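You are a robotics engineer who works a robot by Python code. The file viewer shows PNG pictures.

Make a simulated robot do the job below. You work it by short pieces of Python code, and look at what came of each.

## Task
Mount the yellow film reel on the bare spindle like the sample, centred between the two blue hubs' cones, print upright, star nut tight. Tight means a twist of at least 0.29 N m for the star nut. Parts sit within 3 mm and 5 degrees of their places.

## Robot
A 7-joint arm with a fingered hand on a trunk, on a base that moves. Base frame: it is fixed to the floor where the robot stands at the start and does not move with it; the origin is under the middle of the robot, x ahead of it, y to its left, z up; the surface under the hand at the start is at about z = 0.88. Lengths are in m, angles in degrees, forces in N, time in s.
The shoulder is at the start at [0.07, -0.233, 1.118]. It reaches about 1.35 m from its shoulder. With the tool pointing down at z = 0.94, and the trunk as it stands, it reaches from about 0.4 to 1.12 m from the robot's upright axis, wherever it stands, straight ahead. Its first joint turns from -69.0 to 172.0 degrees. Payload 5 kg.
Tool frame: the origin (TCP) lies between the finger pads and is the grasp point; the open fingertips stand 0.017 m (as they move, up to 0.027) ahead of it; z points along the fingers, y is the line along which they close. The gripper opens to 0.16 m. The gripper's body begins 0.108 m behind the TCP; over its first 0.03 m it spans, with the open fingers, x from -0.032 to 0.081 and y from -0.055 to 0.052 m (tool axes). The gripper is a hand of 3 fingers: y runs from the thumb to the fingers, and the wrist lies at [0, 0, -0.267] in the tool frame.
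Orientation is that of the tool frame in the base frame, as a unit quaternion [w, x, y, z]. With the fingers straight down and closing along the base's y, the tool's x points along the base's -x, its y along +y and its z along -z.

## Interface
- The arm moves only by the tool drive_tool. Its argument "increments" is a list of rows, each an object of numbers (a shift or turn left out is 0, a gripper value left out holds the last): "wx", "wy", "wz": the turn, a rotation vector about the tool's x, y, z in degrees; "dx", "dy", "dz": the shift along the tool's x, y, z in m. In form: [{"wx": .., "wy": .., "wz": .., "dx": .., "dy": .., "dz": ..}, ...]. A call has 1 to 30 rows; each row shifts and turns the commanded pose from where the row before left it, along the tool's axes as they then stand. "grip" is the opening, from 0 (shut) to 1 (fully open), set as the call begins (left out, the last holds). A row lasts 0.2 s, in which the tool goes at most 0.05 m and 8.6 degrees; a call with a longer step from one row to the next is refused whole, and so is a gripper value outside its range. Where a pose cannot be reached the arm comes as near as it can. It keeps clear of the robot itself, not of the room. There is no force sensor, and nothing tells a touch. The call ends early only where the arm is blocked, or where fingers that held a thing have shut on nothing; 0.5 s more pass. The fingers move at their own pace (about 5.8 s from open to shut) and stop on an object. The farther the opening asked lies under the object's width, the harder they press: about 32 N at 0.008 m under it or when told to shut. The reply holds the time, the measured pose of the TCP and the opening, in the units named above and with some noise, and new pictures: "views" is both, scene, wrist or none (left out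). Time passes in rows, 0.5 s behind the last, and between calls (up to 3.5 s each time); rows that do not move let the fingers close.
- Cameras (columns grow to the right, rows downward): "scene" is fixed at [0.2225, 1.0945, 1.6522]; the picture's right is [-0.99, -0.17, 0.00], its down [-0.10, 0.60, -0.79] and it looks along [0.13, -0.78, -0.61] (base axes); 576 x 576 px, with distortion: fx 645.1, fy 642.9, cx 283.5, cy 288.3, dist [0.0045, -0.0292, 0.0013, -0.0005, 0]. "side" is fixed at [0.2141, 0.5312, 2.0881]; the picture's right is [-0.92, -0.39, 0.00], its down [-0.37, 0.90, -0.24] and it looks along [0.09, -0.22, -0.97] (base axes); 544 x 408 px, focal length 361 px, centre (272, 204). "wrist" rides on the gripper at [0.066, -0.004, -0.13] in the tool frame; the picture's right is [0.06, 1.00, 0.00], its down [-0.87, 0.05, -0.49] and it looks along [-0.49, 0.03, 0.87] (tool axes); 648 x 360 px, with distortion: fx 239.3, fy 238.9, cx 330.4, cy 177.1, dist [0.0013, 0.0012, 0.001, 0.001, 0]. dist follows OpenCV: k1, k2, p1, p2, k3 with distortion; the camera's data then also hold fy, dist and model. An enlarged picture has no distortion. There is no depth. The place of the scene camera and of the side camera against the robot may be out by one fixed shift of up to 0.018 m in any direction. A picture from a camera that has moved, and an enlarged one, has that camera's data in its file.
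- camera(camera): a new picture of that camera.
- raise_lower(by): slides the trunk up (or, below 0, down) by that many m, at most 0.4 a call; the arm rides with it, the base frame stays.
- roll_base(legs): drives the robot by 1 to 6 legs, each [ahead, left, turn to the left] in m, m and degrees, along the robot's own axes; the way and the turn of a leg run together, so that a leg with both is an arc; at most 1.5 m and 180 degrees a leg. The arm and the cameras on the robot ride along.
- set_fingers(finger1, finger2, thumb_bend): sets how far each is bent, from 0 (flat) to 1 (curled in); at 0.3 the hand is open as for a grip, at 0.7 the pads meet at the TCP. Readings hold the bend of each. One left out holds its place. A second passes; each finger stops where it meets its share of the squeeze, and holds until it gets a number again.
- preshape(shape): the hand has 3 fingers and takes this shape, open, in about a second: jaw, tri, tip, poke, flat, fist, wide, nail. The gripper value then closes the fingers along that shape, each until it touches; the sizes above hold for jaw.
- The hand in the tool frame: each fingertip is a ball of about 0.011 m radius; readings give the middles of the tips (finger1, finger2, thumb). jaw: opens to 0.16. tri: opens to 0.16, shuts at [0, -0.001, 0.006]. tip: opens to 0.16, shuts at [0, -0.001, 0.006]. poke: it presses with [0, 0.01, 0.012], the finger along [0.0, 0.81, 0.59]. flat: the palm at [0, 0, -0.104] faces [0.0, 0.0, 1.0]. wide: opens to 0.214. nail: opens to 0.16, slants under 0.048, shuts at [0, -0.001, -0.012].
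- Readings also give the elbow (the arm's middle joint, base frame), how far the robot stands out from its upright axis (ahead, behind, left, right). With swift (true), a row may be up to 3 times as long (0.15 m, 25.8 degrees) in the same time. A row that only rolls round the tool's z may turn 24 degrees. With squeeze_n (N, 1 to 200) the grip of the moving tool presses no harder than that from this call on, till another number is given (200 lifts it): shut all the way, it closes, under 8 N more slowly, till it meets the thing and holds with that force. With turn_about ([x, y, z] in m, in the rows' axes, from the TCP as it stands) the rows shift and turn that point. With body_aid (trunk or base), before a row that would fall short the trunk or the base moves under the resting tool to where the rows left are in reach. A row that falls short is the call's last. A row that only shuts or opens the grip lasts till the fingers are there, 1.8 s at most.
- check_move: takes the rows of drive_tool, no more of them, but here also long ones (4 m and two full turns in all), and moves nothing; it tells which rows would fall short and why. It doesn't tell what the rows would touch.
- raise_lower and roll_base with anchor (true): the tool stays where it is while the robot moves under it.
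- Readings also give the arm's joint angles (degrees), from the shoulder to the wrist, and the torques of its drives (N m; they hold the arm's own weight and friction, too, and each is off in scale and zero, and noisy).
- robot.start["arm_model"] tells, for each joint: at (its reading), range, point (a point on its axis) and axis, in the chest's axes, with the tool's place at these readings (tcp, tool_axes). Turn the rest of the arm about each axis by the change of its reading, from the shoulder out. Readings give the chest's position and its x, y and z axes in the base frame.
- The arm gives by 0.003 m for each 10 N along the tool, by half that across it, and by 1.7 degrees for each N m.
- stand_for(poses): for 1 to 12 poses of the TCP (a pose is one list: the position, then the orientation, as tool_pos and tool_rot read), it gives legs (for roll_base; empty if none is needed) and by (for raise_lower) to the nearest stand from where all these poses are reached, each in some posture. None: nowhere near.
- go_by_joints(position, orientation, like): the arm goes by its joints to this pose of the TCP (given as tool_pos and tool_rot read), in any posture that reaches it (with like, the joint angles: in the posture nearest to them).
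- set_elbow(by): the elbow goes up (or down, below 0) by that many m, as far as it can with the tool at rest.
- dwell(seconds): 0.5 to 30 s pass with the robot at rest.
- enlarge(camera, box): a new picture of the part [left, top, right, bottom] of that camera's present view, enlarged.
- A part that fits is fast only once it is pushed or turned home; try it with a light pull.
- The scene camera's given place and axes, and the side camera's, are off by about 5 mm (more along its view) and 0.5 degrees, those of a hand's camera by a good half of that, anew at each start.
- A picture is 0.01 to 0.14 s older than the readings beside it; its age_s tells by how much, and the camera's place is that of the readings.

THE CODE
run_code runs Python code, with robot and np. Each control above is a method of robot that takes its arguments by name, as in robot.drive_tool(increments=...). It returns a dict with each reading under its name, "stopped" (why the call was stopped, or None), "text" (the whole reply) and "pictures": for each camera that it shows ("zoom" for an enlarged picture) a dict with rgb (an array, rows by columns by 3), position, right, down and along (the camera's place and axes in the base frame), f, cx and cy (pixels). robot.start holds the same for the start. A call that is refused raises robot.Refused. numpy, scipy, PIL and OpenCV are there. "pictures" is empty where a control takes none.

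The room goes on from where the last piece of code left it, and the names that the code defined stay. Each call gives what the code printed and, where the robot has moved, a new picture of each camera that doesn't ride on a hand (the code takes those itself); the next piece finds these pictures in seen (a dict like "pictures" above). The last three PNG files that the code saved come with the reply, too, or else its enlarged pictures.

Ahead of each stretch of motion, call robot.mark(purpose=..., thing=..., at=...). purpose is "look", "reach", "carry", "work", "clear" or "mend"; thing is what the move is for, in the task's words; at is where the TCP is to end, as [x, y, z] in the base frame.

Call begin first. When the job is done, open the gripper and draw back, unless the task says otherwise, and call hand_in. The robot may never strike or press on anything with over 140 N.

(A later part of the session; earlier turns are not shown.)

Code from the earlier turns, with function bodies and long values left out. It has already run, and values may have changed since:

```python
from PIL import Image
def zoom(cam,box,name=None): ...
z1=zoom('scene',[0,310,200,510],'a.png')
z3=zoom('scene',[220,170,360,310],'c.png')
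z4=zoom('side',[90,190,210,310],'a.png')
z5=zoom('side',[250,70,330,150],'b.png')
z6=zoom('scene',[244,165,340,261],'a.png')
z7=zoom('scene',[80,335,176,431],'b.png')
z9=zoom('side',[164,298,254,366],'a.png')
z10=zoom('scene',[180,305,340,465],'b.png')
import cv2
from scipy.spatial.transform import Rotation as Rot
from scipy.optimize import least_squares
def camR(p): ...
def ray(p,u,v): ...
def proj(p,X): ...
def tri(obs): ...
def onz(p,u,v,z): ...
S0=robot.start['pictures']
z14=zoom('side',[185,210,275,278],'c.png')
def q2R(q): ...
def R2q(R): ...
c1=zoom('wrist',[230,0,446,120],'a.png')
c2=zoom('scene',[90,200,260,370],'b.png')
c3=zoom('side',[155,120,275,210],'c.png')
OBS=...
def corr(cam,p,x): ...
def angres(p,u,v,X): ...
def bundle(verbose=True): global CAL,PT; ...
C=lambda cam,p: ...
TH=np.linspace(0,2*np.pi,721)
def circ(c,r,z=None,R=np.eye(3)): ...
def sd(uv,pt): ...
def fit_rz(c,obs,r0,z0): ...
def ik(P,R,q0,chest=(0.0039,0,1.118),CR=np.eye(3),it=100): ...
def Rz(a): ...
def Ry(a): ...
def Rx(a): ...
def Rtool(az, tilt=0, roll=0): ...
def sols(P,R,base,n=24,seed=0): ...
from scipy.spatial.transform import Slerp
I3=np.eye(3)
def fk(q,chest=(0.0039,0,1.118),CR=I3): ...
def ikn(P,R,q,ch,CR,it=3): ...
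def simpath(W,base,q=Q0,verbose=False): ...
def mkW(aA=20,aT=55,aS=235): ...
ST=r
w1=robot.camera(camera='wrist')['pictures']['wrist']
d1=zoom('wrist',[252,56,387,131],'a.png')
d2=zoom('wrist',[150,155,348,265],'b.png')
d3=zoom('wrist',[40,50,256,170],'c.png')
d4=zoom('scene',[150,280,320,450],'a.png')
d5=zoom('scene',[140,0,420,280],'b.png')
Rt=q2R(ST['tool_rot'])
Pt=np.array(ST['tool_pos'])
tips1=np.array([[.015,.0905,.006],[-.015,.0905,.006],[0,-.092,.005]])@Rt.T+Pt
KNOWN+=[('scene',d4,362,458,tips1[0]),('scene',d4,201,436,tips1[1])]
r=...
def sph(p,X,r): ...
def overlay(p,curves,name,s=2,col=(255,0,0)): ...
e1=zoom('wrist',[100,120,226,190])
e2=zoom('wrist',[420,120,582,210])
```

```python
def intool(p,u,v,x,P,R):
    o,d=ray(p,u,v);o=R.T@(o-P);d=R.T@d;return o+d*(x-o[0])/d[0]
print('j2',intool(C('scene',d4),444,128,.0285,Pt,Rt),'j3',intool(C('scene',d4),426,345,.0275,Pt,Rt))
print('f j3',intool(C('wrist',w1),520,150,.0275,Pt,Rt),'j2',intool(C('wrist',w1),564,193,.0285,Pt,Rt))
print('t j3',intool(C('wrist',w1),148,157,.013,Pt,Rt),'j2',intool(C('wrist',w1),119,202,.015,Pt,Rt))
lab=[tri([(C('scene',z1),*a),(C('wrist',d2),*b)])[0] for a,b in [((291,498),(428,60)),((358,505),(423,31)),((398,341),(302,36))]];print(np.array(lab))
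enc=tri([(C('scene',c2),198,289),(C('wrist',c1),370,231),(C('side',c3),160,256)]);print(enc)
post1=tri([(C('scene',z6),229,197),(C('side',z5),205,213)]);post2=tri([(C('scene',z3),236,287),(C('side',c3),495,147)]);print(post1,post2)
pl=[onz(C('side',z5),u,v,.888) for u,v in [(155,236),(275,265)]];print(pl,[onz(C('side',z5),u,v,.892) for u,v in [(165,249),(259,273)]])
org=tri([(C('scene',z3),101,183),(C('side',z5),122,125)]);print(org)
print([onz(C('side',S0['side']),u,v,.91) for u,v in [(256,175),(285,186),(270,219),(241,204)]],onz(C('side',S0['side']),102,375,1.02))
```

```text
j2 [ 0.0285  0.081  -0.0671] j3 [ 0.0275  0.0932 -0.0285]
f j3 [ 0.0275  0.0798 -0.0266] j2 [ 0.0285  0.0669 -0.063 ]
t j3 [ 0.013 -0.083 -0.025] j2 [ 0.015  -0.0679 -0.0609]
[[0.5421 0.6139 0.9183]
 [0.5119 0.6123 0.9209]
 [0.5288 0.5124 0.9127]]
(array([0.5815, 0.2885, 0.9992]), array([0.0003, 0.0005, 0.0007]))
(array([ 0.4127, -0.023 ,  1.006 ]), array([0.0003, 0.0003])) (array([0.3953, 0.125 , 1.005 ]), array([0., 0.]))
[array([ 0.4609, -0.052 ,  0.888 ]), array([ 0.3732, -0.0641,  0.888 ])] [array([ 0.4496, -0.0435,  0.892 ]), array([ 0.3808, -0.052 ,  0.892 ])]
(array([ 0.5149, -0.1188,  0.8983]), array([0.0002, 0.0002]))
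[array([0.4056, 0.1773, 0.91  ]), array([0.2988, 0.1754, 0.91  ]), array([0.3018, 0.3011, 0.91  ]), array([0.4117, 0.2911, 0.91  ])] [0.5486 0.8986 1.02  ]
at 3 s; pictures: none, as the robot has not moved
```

```python
ZT=0.882
def handpts(op):
    yt=op/2+.011;P=[]
    for x,s in((.015,1),(-.015,1),(0,-1)):
        a=np.array([x,s*.045,-.112]);b=np.array([x,s*yt,.012 if op<.14 else .007])
        for k in np.linspace(0,1,9):P.append(np.r_[a+(b-a)*k,.011 if k>.85 else .016])
    for x in(-.025,0,.025):
        for y in(-.045,0,.045):
            for z in(-.114,-.135,-.157):P.append([x,y,z,.012])
    for z in(-.18,-.21):P.append([0,0,z,.04])
    P+= [[0,0,-.267,.065],[.075,-.004,-.138,.024],[.05,0,-.14,.018],[-.04,-.005,-.13,.016],[-.04,-.005,-.15,.016]]
    return np.array(P)
def dcyl(X,c,r,z1,z0=0):
    a=np.hypot(X[:,0]-c[0],X[:,1]-c[1])-r;b=np.maximum(X[:,2]-z1,z0-X[:,2])
    return np.hypot(np.maximum(a,0),np.maximum(b,0))+np.minimum(np.maximum(a,b),0)
def dbox(X,c,h,R):
    q=np.abs((X-c)@R)-h;return np.linalg.norm(np.maximum(q,0),axis=1)+np.minimum(q.max(1),0)
bu=PT['b_tl']-PT['b_bl'];bv=PT['b_br']-PT['b_bl'];BR=np.c_[bu/np.linalg.norm(bu),bv/np.linalg.norm(bv),np.cross(bu,bv)/np.linalg.norm(np.cross(bu,bv))]
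ENV={'sample':lambda X:np.minimum(dcyl(X,PT['snut'],.076,1.085),dcyl(X,PT['snut'],.03,1.13)),
'reel':lambda X:dcyl(X,PT['reel'],.076,1.022),'enc':lambda X:np.minimum(dcyl(X,[.5815,.2885],.03,1.0),dcyl(X,[.577,.322],.012,.99)),
'encpl':lambda X:dbox(X,[.581,.289,.905],[.093,.03,.025],Rz(7)),'label':lambda X:dbox(X,[.535,.565,.9],[.018,.053,.02],Rz(7)),
'spl':lambda X:dbox(X,[.613,.570,.885],[.061,.061,.01],Rz(7)),
'board':lambda X:dbox(X,PT['b_bl']+bu/2+bv/2,[.15,.21,.004],BR),
'spindle':lambda X:dcyl(X,PT['sp_top'],.01,1.118),'brown':lambda X:dcyl(X,[.545,.89],.08,1.03),
'post1':lambda X:dcyl(X,post1[0],.009,1.006),'post2':lambda X:dcyl(X,post2[0],.009,1.006),
'dpl':lambda X:dbox(X,[.404,.051,.885],[.045,.11,.007],Rz(7)),'nut':lambda X:dcyl(X,PT['nut'],.028,.912),'org':lambda X:dcyl(X,org[0],.016,.90),
'tray':lambda X:dbox(X,[.354,.236,.895],[.058,.065,.02],Rz(0)),
'table':lambda X:dbox(X,PT['tcorner']+Rz(7)@[.235,.68,-.02],[.235,.68,.02],Rz(7))}
def clear(P,R,op,skip=(),extra=None,n=4):
    H=handpts(op)
    if extra is not None:H=np.r_[H,extra]
    X=H[:,:3]@R.T+P
    d={k:round(float((f(X)-H[:,3]).min()),4) for k,f in ENV.items() if k not in skip}
    return sorted(d.items(),key=lambda a:a[1])[:n]
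for az in range(215,275,5):
    R=Rtool(az,28);P=np.r_[PT['hubB'][:2],ZT+.022]-R[:,2]*.011
    print(az,clear(P,R,.13,skip=('table',)))
R=Rtool(240,28)
for z in(1.12,1.08,1.04,1.02,1.0,.98,.96,.93):print(z,clear(np.r_[PT['sp_top'][:2],z]-R[:,2]*.011,R,.11))
```

```text
215 [('sample', -0.0006), ('label', 0.0015), ('spl', 0.0042), ('enc', 0.0143)]
220 [('label', 0.0038), ('sample', 0.0056), ('spl', 0.0056), ('enc', 0.0096)]
225 [('enc', 0.0049), ('label', 0.0067), ('spl', 0.0093), ('sample', 0.012)]
230 [('enc', 0.0026), ('label', 0.0101), ('spl', 0.0143), ('sample', 0.0186)]
235 [('enc', 0.0024), ('label', 0.014), ('spl', 0.0199), ('sample', 0.0253)]
240 [('enc', 0.0043), ('label', 0.0184), ('spl', 0.0258), ('sample', 0.032)]
245 [('enc', -0.007), ('label', 0.0232), ('spl', 0.0318), ('sample', 0.0387)]
250 [('enc', -0.0189), ('label', 0.0284), ('spl', 0.0379), ('sample', 0.0454)]
255 [('enc', -0.0237), ('label', 0.0344), ('spl', 0.044), ('encpl', 0.0463)]
260 [('enc', -0.0237), ('label', 0.0407), ('encpl', 0.0463), ('spl', 0.0501)]
265 [('enc', -0.0237), ('encpl', 0.0463), ('board', 0.0467), ('label', 0.0473)]
270 [('enc', -0.0237), ('board', 0.0392), ('encpl', 0.0463), ('label', 0.054)]
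1.12 [('spindle', 0.0436), ('sample', 0.1562), ('reel', 0.178), ('brown', 0.1903)]
1.08 [('spindle', 0.0336), ('sample', 0.1527), ('reel', 0.1571), ('brown', 0.176)]
1.04 [('spindle', 0.0315), ('reel', 0.1286), ('table', 0.1394), ('sample', 0.1527)]
1.02 [('spindle', 0.0239), ('reel', 0.1142), ('table', 0.1194), ('label', 0.1508)]
1.0 [('spindle', 0.0149), ('table', 0.0994), ('reel', 0.1014), ('label', 0.1394)]
0.98 [('spindle', 0.0059), ('table', 0.0794), ('reel', 0.0907), ('label', 0.1299)]
0.96 [('spindle', 0.0053), ('table', 0.0594), ('reel', 0.0827), ('label', 0.1227)]
0.93 [('spindle', 0.0053), ('table', 0.0294), ('reel', 0.0771), ('label', 0.1172)]
at 3 s; pictures: none, as the robot has not moved
```

```python
def pose(r=None):
    r=r or ST;return np.array(r['tool_pos']),q2R(r['tool_rot'])
def plan(W,v=.04,w=7.5,start=None,blend=.3,ramp=2):
    P,R=start or pose();Ps=[P];Rs=[R]
    for p,r in W:Ps.append(np.array(p,float));Rs.append(Rs[-1] if r is None else r)
    L=[max(np.linalg.norm(Ps[i+1]-Ps[i])/v,np.degrees(Rot.from_matrix(Rs[i].T@Rs[i+1]).magnitude())/w,1e-3) for i in range(len(W))]
    s=np.r_[0,np.cumsum(L)];T=s[-1];N=int(np.ceil(T+ramp*min(1,T/2)));N=max(N,1)
    k=np.arange(N)+.5;vel=np.minimum(1,np.minimum(k,N-k)/ramp) if ramp else np.ones(N);u=np.cumsum(vel);u=u/u[-1]*T
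    sl=Slerp(s,Rot.from_matrix(Rs));out=[]
    for x in u:
        h=min(x,T-x,blend*10) if len(W)>1 else 0
        xs=np.clip(np.linspace(x-h,x+h,9),0,T)
        out.append((np.array([np.interp(xs,s,np.array(Ps)[:,j]).mean() for j in range(3)]),sl(xs).mean().as_matrix()))
    return out
def torows(path,start=None):
    P,R=start or pose();rows=[]
    for p,r in path:
        d=R.T@(p-P);wv=np.degrees(Rot.from_matrix(R.T@r).as_rotvec())
        rows.append(dict(zip(('dx','dy','dz','wx','wy','wz'),map(float,np.r_[d,wv]))));P,R=p,r
    return rows
def show(r):
    print({k:r.get(k) for k in('stopped','time_s','tool_pos','gripper_width','bend','fingertips','joint angles','joint torques')})
def drive(rows,quiet=False,**kw):
    global ST
    for i in range(0,len(rows),30):
        ST=robot.drive_tool(increments=rows[i:i+30],**kw)
        if ST['stopped']:print('STOPPED',ST['text']);break
    if not quiet:show(ST)
    return ST
def err(P,R):
    p,r=pose();print('err mm',np.round((p-P)*1000,1),'deg',np.round(np.degrees(Rot.from_matrix(r@R.T).as_rotvec()),2))
def pclear(path,op,**kw):
    best={}
    for p,r in path:
        for k,d in clear(p,r,op,n=99,**kw):best[k]=min(best.get(k,9),d)
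    return sorted(best.items(),key=lambda a:a[1])[:5]
def wpic(name='a.png'):
    w=robot.camera(camera='wrist')['pictures']['wrist'];Image.fromarray(w['rgb']).resize((1296,720),Image.LANCZOS).save(name);return w
RB=Rtool(224,29);PB=np.r_[PT['hubB'][:2],ZT+.022]-RB[:,2]*.011
PB1=PB+[-.012,-.012,.12]
path=plan([([.5,.42,1.22],RB),(PB1,RB)]);rows=torows(path)
print(len(rows),pclear(path,.16));ck=robot.check_move(increments=rows);print(ck)
```

```text
17 [('sample', 0.0299), ('reel', 0.0471), ('enc', 0.0536), ('encpl', 0.09), ('label', 0.0967)]
{'stopped': None, 'text': 'every row is in reach\nfingertips at the last pose, as now bent (base frame): [[0.506, 0.476, 1.022], [0.525, 0.495, 1.037], [0.642, 0.354, 1.031]]', 'every row is in reach': '', 'fingertips at the last pose, as now bent (base frame)': [[0.506, 0.476, 1.022], [0.525, 0.495, 1.037], [0.642, 0.354, 1.031]], 'pictures': {}}
at 3 s; pictures: scene, side
```

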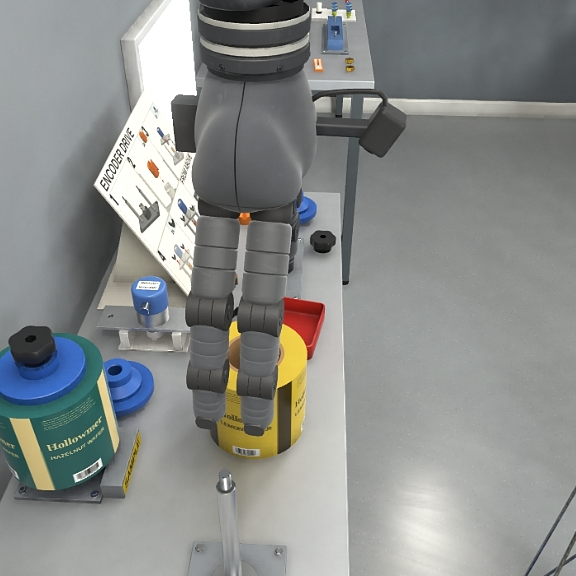

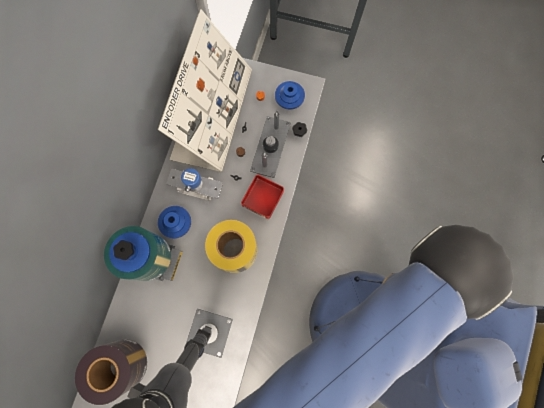

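```python
robot.mark(purpose='reach',thing='lower blue hub',at=list(map(float,PB)))
drive(rows,grip=.79);err(PB1,RB)
w2=wpic();print(w2['position'],pose()[1].T@(w2['position']-pose()[0]))
def hubcurves(c,z0,R=np.eye(3)):
    b=np.r_[c[:2],z0]
    return [circ(b+R[:,2]*h,r,R=R) for r,h in[(.025,.06),(.0119,.06),(.025,.046),(.0375,.032),(.055,.026),(.055,.015)]]
f1=zoom('wrist',[240,15,420,115])
overlay(C('wrist',f1),hubcurves(PT['hubB'],ZT),'b.png')
```

```text
{'stopped': None, 'time_s': 7.9, 'tool_pos': [0.5768, 0.4185, 1.0356], 'gripper_width': 0.1267, 'bend': [0.38, 0.38, 0.39], 'fingertips': [[0.0156, 0.0738, 0.0074], [-0.0148, 0.0749, 0.0075], [0.0008, -0.0763, 0.0046]], 'joint angles': [132.6, 30.6, -126.0, 101.9, -42.9, 18.4, 33.5], 'joint torques': [40.99, -6.6, 17.83, -12.28, 0.8, 0.75, -0.19]}
err mm [0.5 2.3 2. ] deg [-0.18 -0.19  0.11]
[0.4926 0.3301 1.1162] [ 0.0676 -0.0052 -0.1296]
at 8 s; pictures: scene, side, a.png, b.png
```

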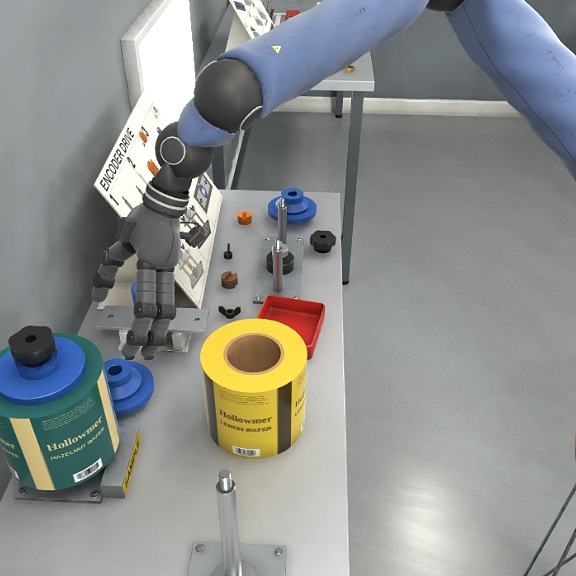

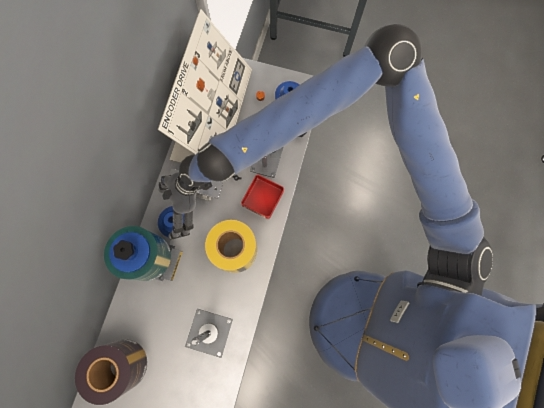

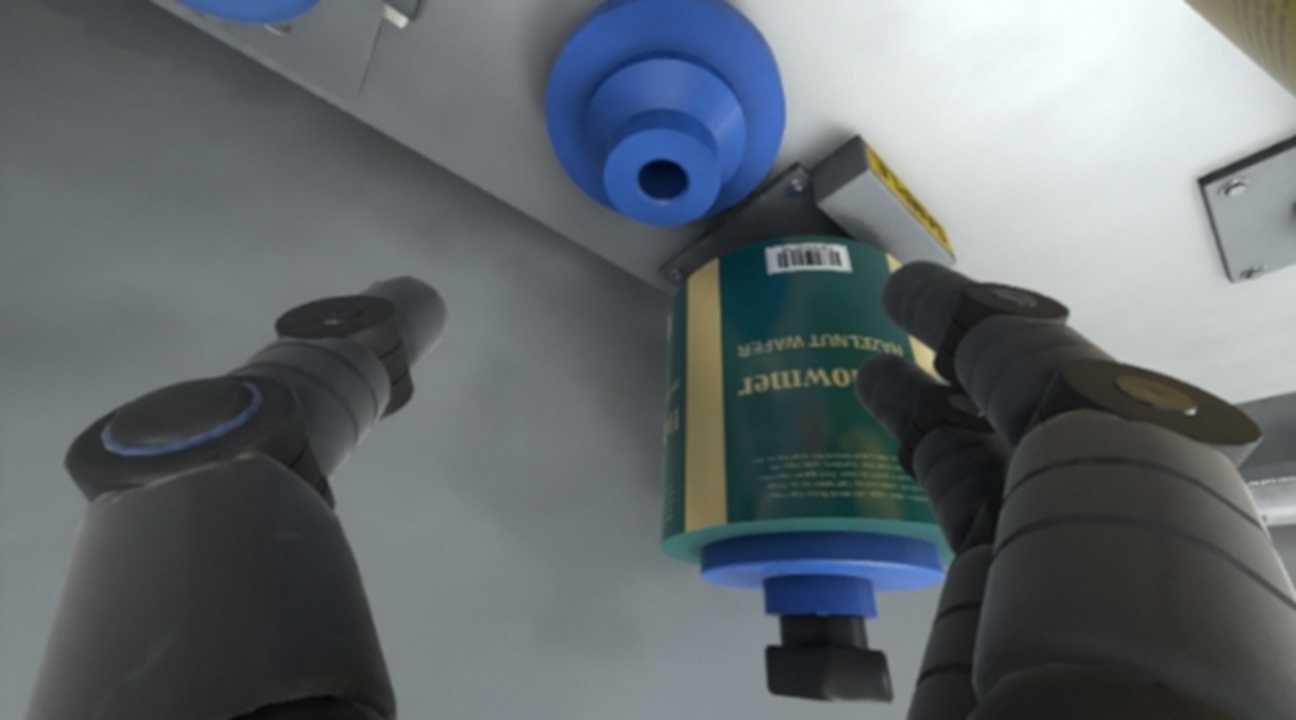

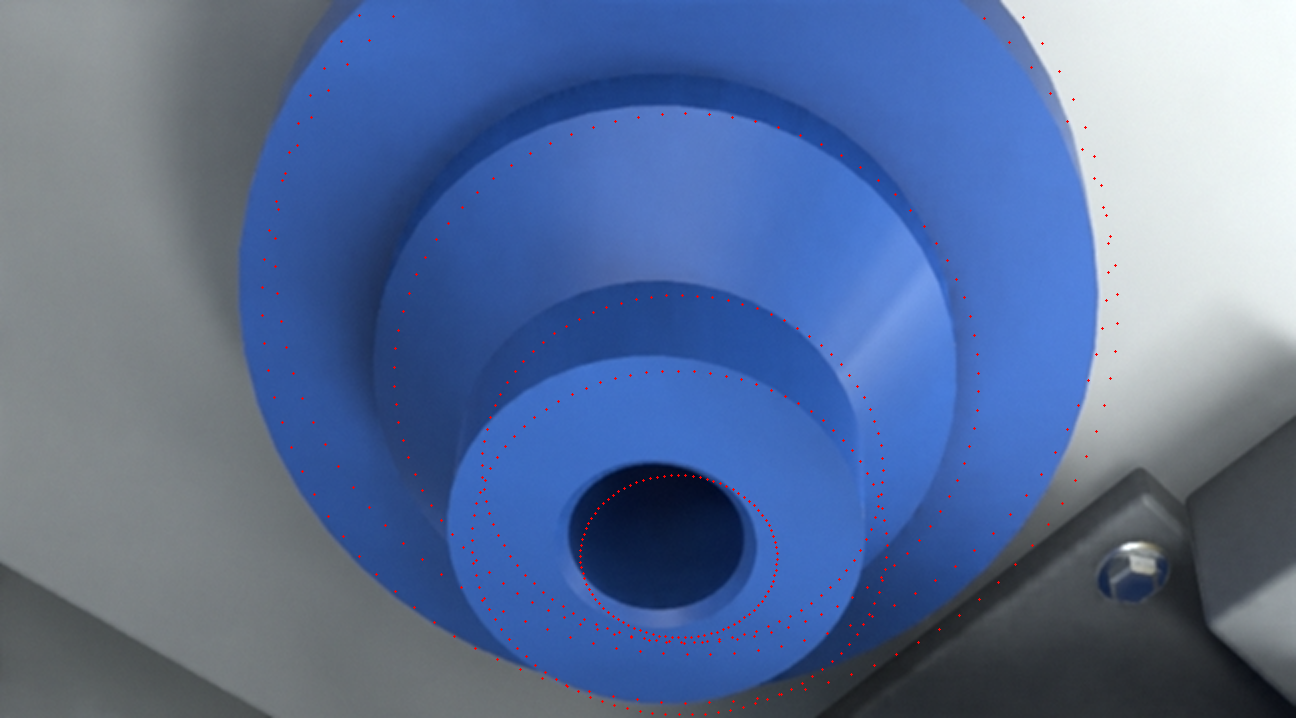

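```python
from scipy.ndimage import map_coordinates,gaussian_filter
P_,R_=pose(robot.start);w0=S0['wrist']
CT=R_.T@(w0['position']-P_);CRt=camR(w0)@R_
print(CT,CRt)
def intoolcam(p,P=np.zeros(3),R=I3):
    q=dict(p);q['position']=P+R@CT;q['right'],q['down'],q['along']=CRt@R.T;return C('wrist',q)
HUB=[(.0104,.0015),(.0119,0),(.025,0),(.025,.014),(.054,.014),(.055,.015),(.055,.026),(.0375,.026),(.0375,.032),(.025,.046),(.025,.06),(.0119,.06),(.0104,.0585)]
HUBE=[(.025,.06),(.0119,.06),(.025,.046),(.0375,.032),(.0375,.026),(.055,.026),(.055,.015),(.025,0),(.025,.014),(.0119,0)]
SPN=[(0,-.226),(.03,-.226),(.03,-.212),(.01,-.212),(.01,-.0215),(.0088,-.02),(.006,-.02),(.006,-.001),(.0053,0),(0,0)]
REEL=[(.038,0),(.075,0),(.075,.14),(.038,.14)];REELE=[(.075,0),(.075,.14),(.043,.14),(.038,.14)]
def inpoly(r,z,poly):
    ins=np.zeros(r.shape,bool);n=len(poly)
    for i in range(n):
        (x1,y1),(x2,y2)=poly[i],poly[(i+1)%n]
        if y1!=y2: ins^=((y1>z)!=(y2>z))&(r<(x2-x1)*(z-y1)/(y2-y1)+x1)
    return ins
def vispts(p,b,R,prof,edges,n=90):
    o=R.T@(np.array(p['position'])-b);th=np.linspace(0,2*np.pi,n,endpoint=False);X=[];T=[]
    for r,h in edges:
        x=np.c_[r*np.cos(th),r*np.sin(th),h+0*th];d=o-x;d/=np.linalg.norm(d,axis=1)[:,None]
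        s=x[:,None]+d[:,None]*np.arange(.0008,.2,.001)[None,:,None]
        ok=~inpoly(np.hypot(s[...,0],s[...,1]),s[...,2],prof).any(1)
        X.append(x[ok]);T.append(np.c_[-np.sin(th),np.cos(th),0*th][ok])
    return np.concatenate(X),np.concatenate(T)
def fitrev(ps,b,R,prof,edges,tilt=False,rad=(14,8,4,3),mask=None,name=None,fixz=False):
    b=np.array(b,float);ims=[gaussian_filter(p['rgb'].astype(float),(1,1,0)) for p in ps]
    for rr in rad:
        D=[]
        for p,im in zip(ps,ims):
            X,T=vispts(p,b,R,prof,edges);uv=proj(p,X@R.T+b);t=proj(p,(X+1e-4*T)@R.T+b)-uv;t/=np.linalg.norm(t,axis=1)[:,None];nn=np.c_[-t[:,1],t[:,0]]
            ok=(uv[:,0]>3)&(uv[:,1]>3)&(uv[:,0]<im.shape[1]-3)&(uv[:,1]<im.shape[0]-3)
            if mask is not None: ok&=mask(p,uv,X)
            X,uv,nn=X[ok],uv[ok],nn[ok];s=np.arange(-rr,rr+.01,.25);S=uv[:,None]+nn[:,None]*s[None,:,None]-.5
            v=np.stack([map_coordinates(im[...,c],[S[...,1],S[...,0]],order=2,mode='nearest') for c in range(3)],-1)
            g=np.linalg.norm(np.gradient(v,axis=1),axis=-1)*4;k=(g*np.exp(-.5*(s/rr)**2)).argmax(1);gm=g[np.arange(len(k)),k];ok=(gm>1.5)&(k>0)&(k<len(s)-1)
            D.append((p,X[ok],(uv+nn*s[k][:,None])[ok],nn[ok]))
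        def f(x):
            R2=R@Rot.from_rotvec([x[3],x[4],0]).as_matrix()
            return np.r_[np.concatenate([((proj(p,X@R2.T+b+x[:3])-m)*nn).sum(1) for p,X,m,nn in D])]
        idx=[0,1]+([] if fixz else [2])+([3,4] if tilt else [])
        def full(y):
            x=np.zeros(5);x[idx]=y;return x
        s_=least_squares(lambda y:f(full(y)),np.zeros(len(idx)),loss='cauchy',f_scale=max(.7,rr/4),x_scale=.001);x=full(s_.x)
        b=b+x[:3];R=R@Rot.from_rotvec([x[3],x[4],0]).as_matrix()
    if name:
        for (p,X,m,nn),nm in zip(D,name):overlay(p,[(X@R.T+b)[i:i+100] for i in range(0,len(X),100)],nm)
    return b,R,(len(s_.fun),round(float(np.median(np.abs(s_.fun))),2))
f2=zoom('wrist',[216,0,450,130])
P,R=pose()
for f in(f1,f2):
    b,Rh,q=fitrev([intoolcam(f,P,R)],np.r_[PT['hubB'][:2],ZT],I3,HUB,HUBE,name=['a.png']);print(b,q)
    b2,Rh,q=fitrev([intoolcam(f,P,R)],b,I3,HUB,HUBE,tilt=True,rad=(4,3));print(b2,Rh[:,2],q)
for nm,ps in(('hubB',[C('scene',z7),C('side',z4)]),('hubA',[C('scene',z6),C('side',z5)])):
    print(nm,fitrev(ps,np.r_[PT[nm][:2],ZT],I3,HUB,HUBE,rad=(5,3,2))[::2])
print('reel',fitrev([C('scene',z10),C('side',z14)],np.r_[PT['reel'][:2],ZT],I3,REEL,REELE,rad=(5,3,2))[::2])
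g1=zoom('scene',[70,250,200,380]);tp=np.array(ST['fingertips'])@R.T+P
overlay(C('scene',g1),[sph(C('scene',g1),t_,.011) for t_ in tp],'b.png')
```

```text
[ 0.0664 -0.0037 -0.1291] [[ 0.0652  0.9979 -0.0004]
 [-0.8686  0.0565 -0.4924]
 [-0.4913  0.0325  0.8704]]
[0.5934 0.4314 0.8818] (388, 0.54)
[0.5934 0.4315 0.8818] [-0.0003 -0.0017  1.    ] (387, 0.53)
[0.5933 0.4313 0.882 ] (409, 0.41)
[0.5932 0.4313 0.882 ] [ 0.0008 -0.0009  1.    ] (408, 0.42)
hubB (array([0.5928, 0.432 , 0.8827]), (795, 0.26))
hubA (array([ 0.4136, -0.1551,  0.8822]), (874, 0.26))
reel (array([0.3709, 0.4387, 0.8821]), (615, 0.25))
at 8 s; pictures: a.png, b.png
```

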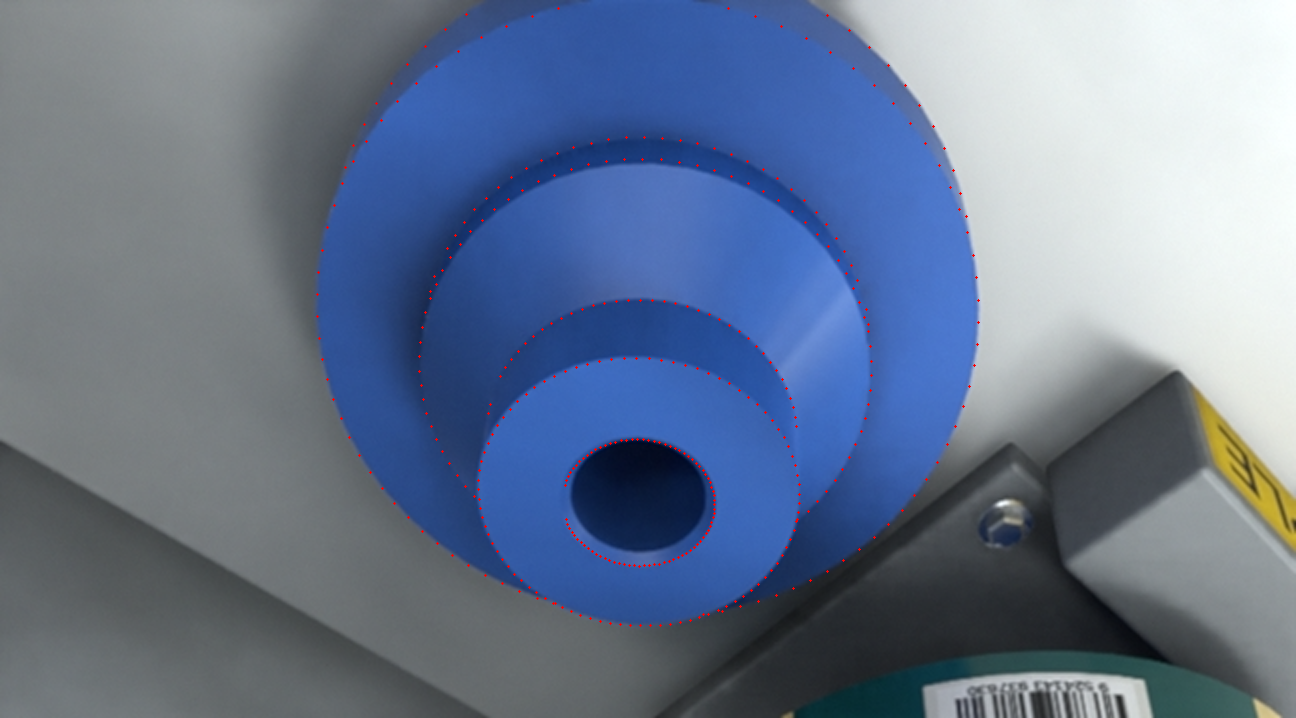

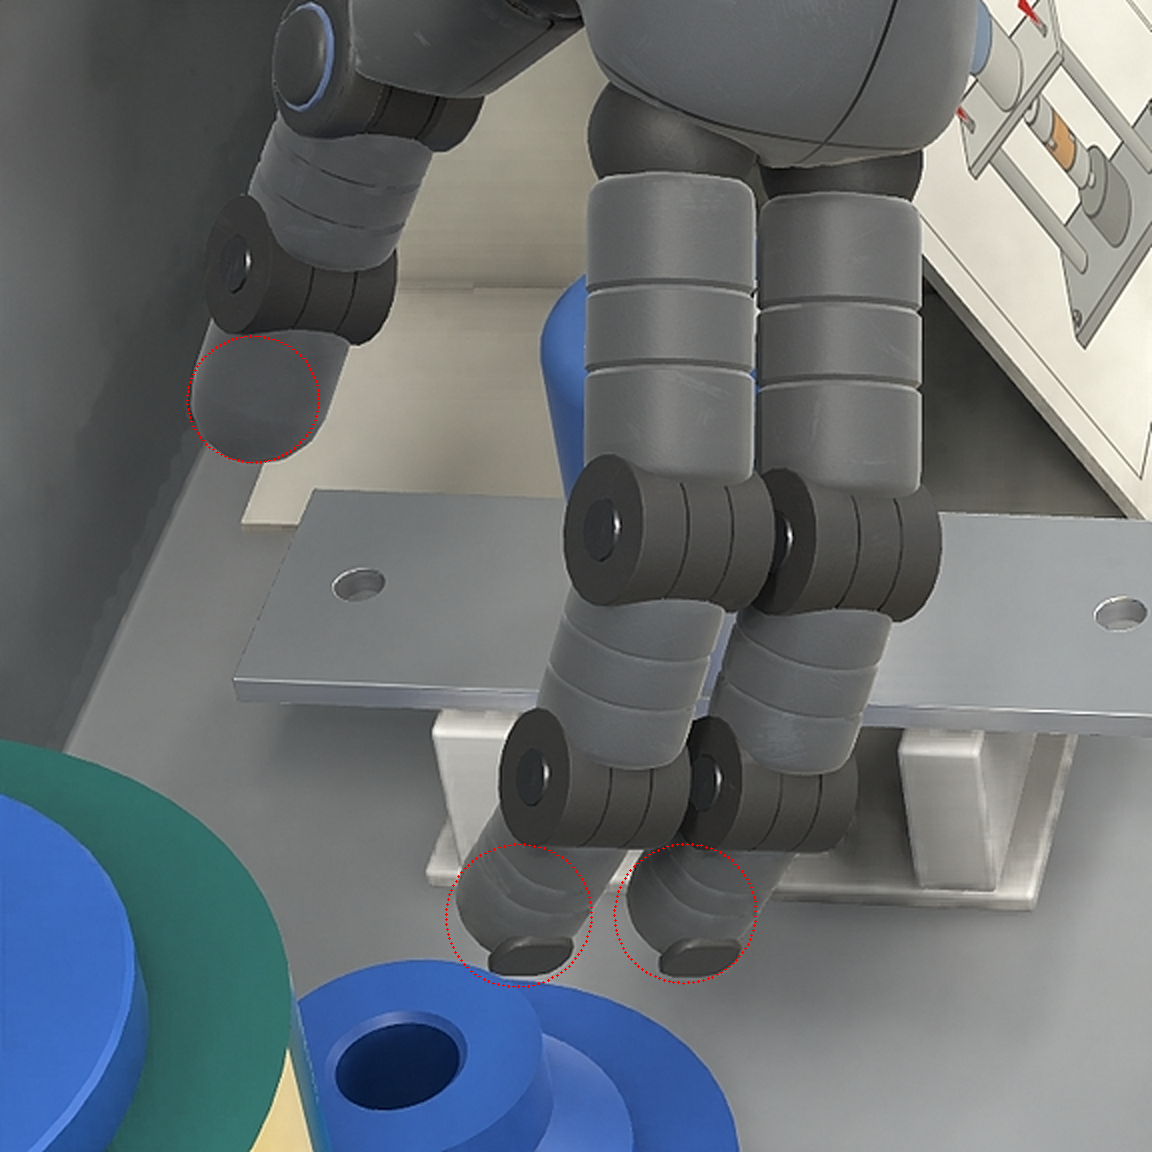

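```python
wc=intoolcam(w2)
for nm,u,v,x in(('fj3',507,148,.0275),('fj2',577.5,197.5,.0285),('tj3',168.5,158,.013),('tj2',91.5,209,.015)):print(nm,intool(wc,u,v,x,np.zeros(3),I3))
def handpts(op):
    P=[]
    y3=np.interp(op,[0,.127,.16,.214],[.03,.079,.081,.1]);y2=np.interp(op,[0,.127,.16,.214],[.05,.075,.068,.075])
    for x,s in((.015,1),(-.015,1),(0,-1)):
        K=np.array([[x,s*.035,-.112],[x,s*y2,-.064],[x,s*y3,-.026],[x,s*(op/2+.011),.0075 if s>0 else .005]])
        for i,(ra,rb) in enumerate(((.016,.016),(.016,.013),(.0145,.0115))):
            P.append(np.r_[K[i],ra]);P.append(np.r_[(K[i]+K[i+1])/2,rb])
        P.append(np.r_[K[3],.011])
    for x in(-.025,0,.025):
        for y in(-.045,0,.045):
            for z in(-.114,-.135,-.157):P.append([x,y,z,.012])
    for z in(-.18,-.21):P.append([0,0,z,.04])
    P+= [[0,0,-.267,.06],[.075,-.004,-.14,.021],[.05,0,-.14,.016],[-.04,-.005,-.13,.016],[-.04,-.005,-.15,.016]]
    return np.array(P)
HB=np.array([.5933,.4313,.882])
for az in(220,222,224,226,228):
    R=Rtool(az,29);print(az,clear(HB+[0,0,.0227]-R[:,2]*.006,R,.127,n=6))
```

```text
fj3 [ 0.0275  0.0782 -0.0223]
fj2 [ 0.0285  0.072  -0.064 ]
tj3 [ 0.013  -0.0762 -0.0234]
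tj2 [ 0.015  -0.075  -0.0647]
220 [('table', 0.0034), ('sample', 0.0055), ('label', 0.0058), ('spl', 0.0058), ('enc', 0.006), ('encpl', 0.0206)]
222 [('table', 0.0034), ('enc', 0.0038), ('label', 0.0068), ('spl', 0.0069), ('sample', 0.008), ('encpl', 0.0217)]
224 [('enc', 0.0018), ('table', 0.0034), ('label', 0.008), ('spl', 0.0083), ('sample', 0.0105), ('encpl', 0.0229)]
226 [('enc', 0.0002), ('table', 0.0034), ('label', 0.0092), ('spl', 0.0099), ('sample', 0.013), ('encpl', 0.0242)]
228 [('enc', -0.001), ('table', 0.0034), ('label', 0.0105), ('spl', 0.0118), ('sample', 0.0156), ('encpl', 0.0255)]
at 8 s; pictures: none, as the robot has not moved
```

```python
con=tri([(C('scene',c2),183,376),(C('side',c3),145,321),(C('wrist',c1),438,222)]);print(con)
print(fit_rz(enc[0],[(C('scene',c2),[(140,300),(259,295),(198,258)]),(C('side',c3),[(119,258),(160,220)])],.028,.995))
R=Rtool(222,29);P=HB+[0,0,.0227]-R[:,2]*.006;H=handpts(.127);X=H[:,:3]@R.T+P
for f in(lambda X:dcyl(X,[.5815,.2885],.029,1.0),lambda X:dcyl(X,[.577,.322],.012,.99)):
    d=f(X)-H[:,3]
    for i in np.argsort(d)[:4]:print(H[i],X[i],d[i])
g2=zoom('scene',[80,160,230,310],'a.png')
```

```text
(array([0.5759, 0.3327, 0.9814]), array([0.0004, 0.0009, 0.0006]))
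(array([0.0288, 0.9963]), array([ 0.5, -1.1, -1. ,  0.3,  1.4]))
[ 0.025 -0.045 -0.114  0.012] [0.5639 0.3443 0.9975] 0.017501053528354266
[ 0.025 -0.045 -0.135  0.012] [0.5564 0.3375 1.0159] 0.01852870260534214
[ 0.    -0.055 -0.088  0.016] [0.5962 0.3599 0.9869] 0.027937356695867333
[ 0.    -0.075 -0.064  0.016] [0.6183 0.3529 0.9659] 0.02911723244942145
[ 0.025 -0.045 -0.114  0.012] [0.5639 0.3443 0.9975] 0.0037654534176165162
[ 0.    -0.055 -0.088  0.016] [0.5962 0.3599 0.9869] 0.014531676288903516
[ 0.025 -0.045 -0.135  0.012] [0.5564 0.3375 1.0159] 0.017349446417766846
[ 0.    -0.045 -0.114  0.012] [0.5802 0.3589 1.0097] 0.019853355567003263
at 8 s; pictures: a.png
```

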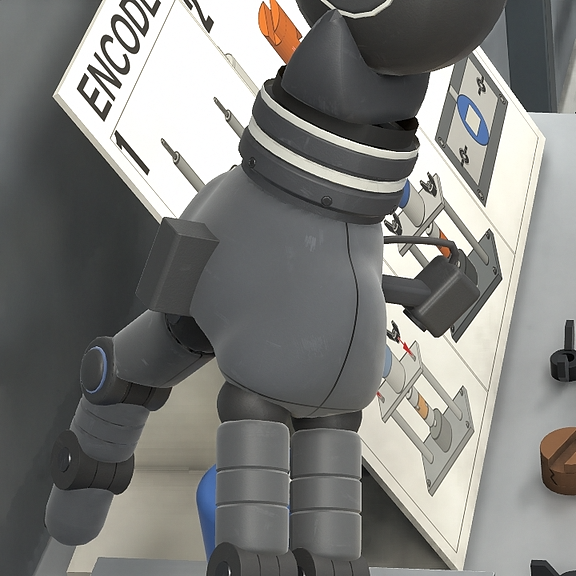

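```python
RB=Rtool(222.5,29);PB=HB+[0,0,.0227]-RB[:,2]*.006
path=plan([(PB+[0,0,.06],RB),(PB,RB)],v=.025,blend=.1);print(pclear(path,.127))
drive(torows(path));err(PB,RB)
def hubfit(b0,R0,box=(150,40,510,240),name='b.png',mask=None,rad=(14,8,4,3)):
    f=zoom('wrist',list(box));b,Rh,q=fitrev([intoolcam(f)],b0,R0,HUB,HUBE,rad=rad,mask=mask)
    b,Rh,q=fitrev([intoolcam(f)],b,Rh,HUB,HUBE,tilt=True,rad=(6,4,3),name=[name],mask=mask);return b,Rh,q
P,R=pose();bt,Rht,q=hubfit(R.T@(HB-P),R.T);print(bt,'flange mid in tool',bt+Rht[:,2]*.02,q,'world',R@bt+P,R@Rht[:,2])
print('tips in hub frame',(np.array(ST['fingertips'])-bt)@Rht)
g=zoom('scene',[70,290,220,440],'a.png')
```

```text
[('enc', 0.0032), ('table', 0.0034), ('label', 0.0071), ('spl', 0.0072), ('sample', 0.0086)]
{'stopped': None, 'time_s': 9.8, 'tool_pos': [0.5908, 0.4306, 0.9097], 'gripper_width': 0.1267, 'bend': [0.38, 0.38, 0.39], 'fingertips': [[0.0156, 0.0738, 0.0074], [-0.0148, 0.0749, 0.0075], [0.0008, -0.0763, 0.0046]], 'joint angles': [121.6, 30.4, -124.6, 102.3, -41.1, 8.2, 32.7], 'joint torques': [44.87, -4.5, 19.28, -9.83, 1.09, 0.54, -0.18]}
err mm [-0.4  1.3 -0.2] deg [0.09 0.3  0.32]
[ 0.0109 -0.0018  0.0239] flange mid in tool [ 0.0012 -0.0018  0.0064] (385, 0.24) world [0.5934 0.4307 0.8835] [ 0.0021 -0.0012  1.    ]
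tips in hub frame [[-0.0603  0.0472  0.0124]
 [-0.0414  0.0661  0.027 ]
 [ 0.0503 -0.055   0.0216]]
at 10 s; pictures: scene, side, b.png, a.png
```

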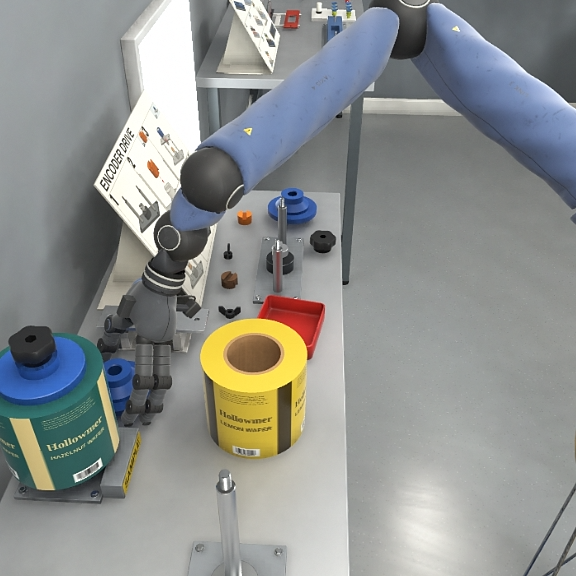

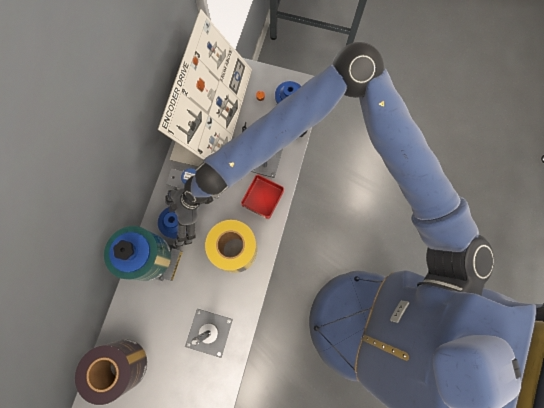

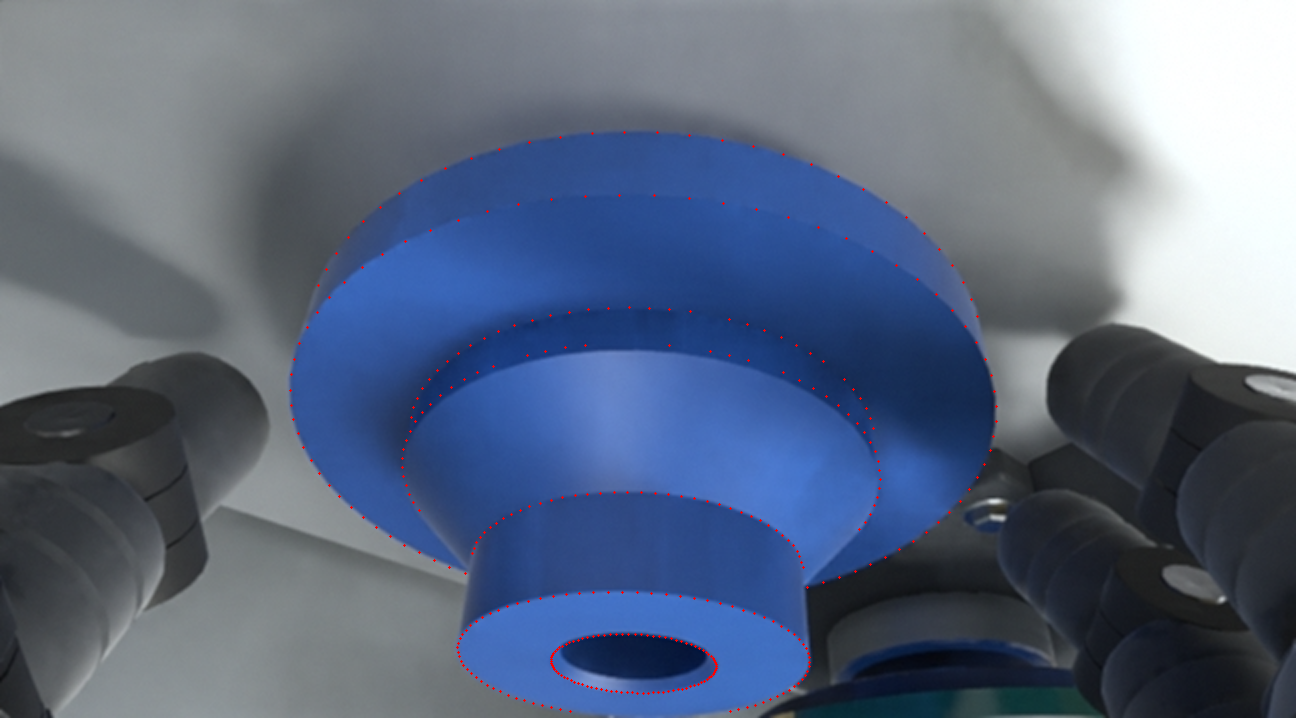

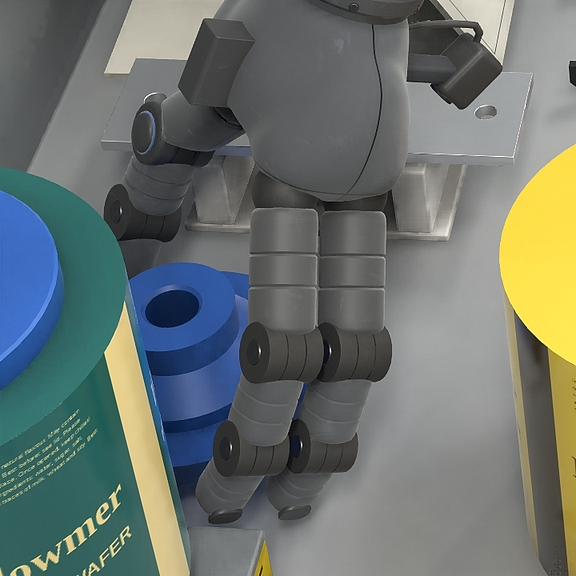

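```python
def wrow(d,w=(0,0,0)):
    R=pose()[1];return dict(zip(('dx','dy','dz','wx','wy','wz'),map(float,np.r_[R.T@np.array(d,float),R.T@np.array(w,float)])))
r0=wrow([0,0,.001]);r0['dy']-=.001;r0['dx']+=.0007
drive([r0,{},{},{},{}],grip=0.55,squeeze_n=25)
bt,Rht,q=hubfit(bt,Rht);P,R=pose();print(bt,'flange mid in tool',bt+Rht[:,2]*.02,q,'world',R@bt+P,R@Rht[:,2])
print('tips in hub frame',(np.array(ST['fingertips'])-bt)@Rht);print(ST['text'])
```

```text
{'stopped': None, 'time_s': 11.3, 'tool_pos': [0.5893, 0.4289, 0.9125], 'gripper_width': 0.0936, 'bend': [0.45, 0.49, 0.46], 'fingertips': [[0.0146, 0.06, 0.0058], [-0.0154, 0.0515, 0.0045], [-0.0003, -0.0628, 0.0048]], 'joint angles': [121.7, 30.6, -124.6, 102.3, -41.0, 8.2, 32.6], 'joint torques': [41.12, -3.61, 16.06, -8.48, 0.15, 1.39, -0.3]}
[ 0.012  -0.0012  0.0255] flange mid in tool [ 0.0016 -0.0006  0.0084] (396, 0.22) world [0.5915 0.4295 0.8844] [0.0119 0.0464 0.9989]
tips in hub frame [[-0.0504  0.036   0.0173]
 [-0.0261  0.0463  0.0339]
 [ 0.0422 -0.0459  0.0221]]
time_s: 11.3
tool_pos: [0.5893, 0.4289, 0.9125]
tool_rot: [0.235, -0.352, 0.901, 0.095]
gripper_width: 0.0936
shape: jaw
bend: [0.45, 0.49, 0.46]
fingertips: [[0.0146, 0.06, 0.0058], [-0.0154, 0.0515, 0.0045], [-0.0003, -0.0628, 0.0048]]
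joint angles: [121.7, 30.6, -124.6, 102.3, -41.0, 8.2, 32.6]
joint torques: [41.12, -3.61, 16.06, -8.48, 0.15, 1.39, -0.3]
elbow: [0.2072, -0.0121, 1.3634]
joints allow a turn about the tool's z of: [150.0, -210.0]
trunk travel left (down, up): [-0.508, 0.432]
robot x, y, heading: [-0.3008, 0.4828, 0.3]
stands out: [0.953, 0.28, 0.28, 0.594]
chest position: [-0.2948, 0.478, 1.1176]
chest axes: [[1.0, 0.0024, -0.0045], [-0.0024, 1.0, 0.0033], [0.0045, -0.0033, 1.0]]
at 11 s; pictures: scene, side, b.png
```

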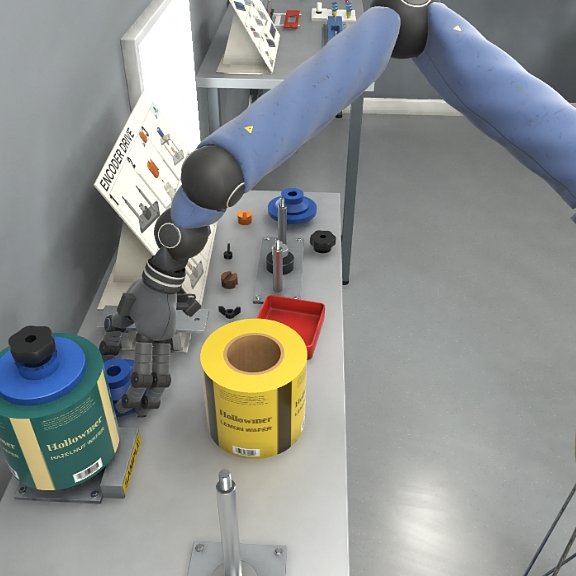

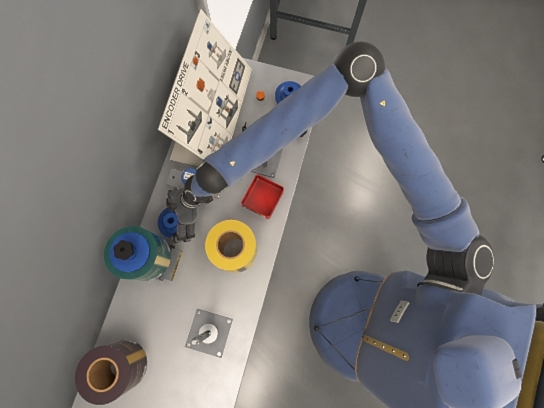

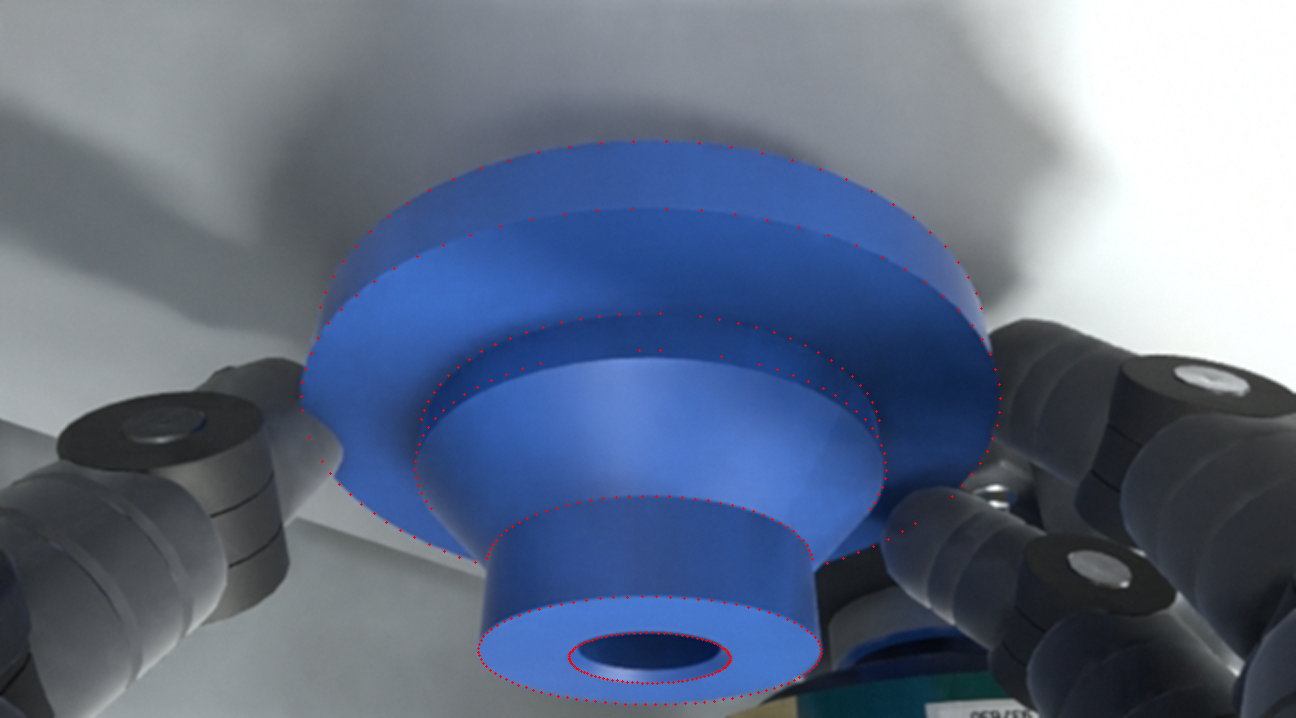

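```python
def camin(p,P,R):
    q=dict(p);q['position']=R.T@(np.array(p['position'])-P);q['right'],q['down'],q['along']=camR(p)@R;return q
v1=camin(C('scene',d5),Pt,Rt);v2=camin(C('scene',g2),np.array([0.5768,0.4185,1.0356]),Rtool(224,29));v3=camin(C('scene',g),np.array([0.5908,0.4306,0.9097]),RB)
print('near bottom',tri([(v1,75,311),(v2,155,312),(v3,196,106)]))
print('near top',tri([(v1,65,207),(v2,180,237),(v3,221,40)]))
print('far top',tri([(v1,76,195),(v2,165,217),(v3,208,18)]))
g3=zoom('scene',[90,340,186,436],'a.png')
f3=zoom('wrist',[390,120,516,230],'c.png');f4=zoom('wrist',[150,120,276,190])
overlay(intoolcam(f3),[sph(intoolcam(f3),np.array(t_),.011) for t_ in ST['fingertips'][:2]],'c.png')
overlay(intoolcam(f4),[sph(intoolcam(f4),np.array(ST['fingertips'][2]),.011)],'b.png')
```

```text
near bottom (array([-0.0481,  0.0103, -0.1283]), array([0.0004, 0.0002, 0.0002]))
near top (array([-0.0483,  0.0092, -0.158 ]), array([0.0009, 0.0006, 0.0005]))
far top (array([-0.0489, -0.0035, -0.1585]), array([0.001 , 0.0004, 0.0007]))
at 11 s; pictures: a.png, c.png, b.png
```

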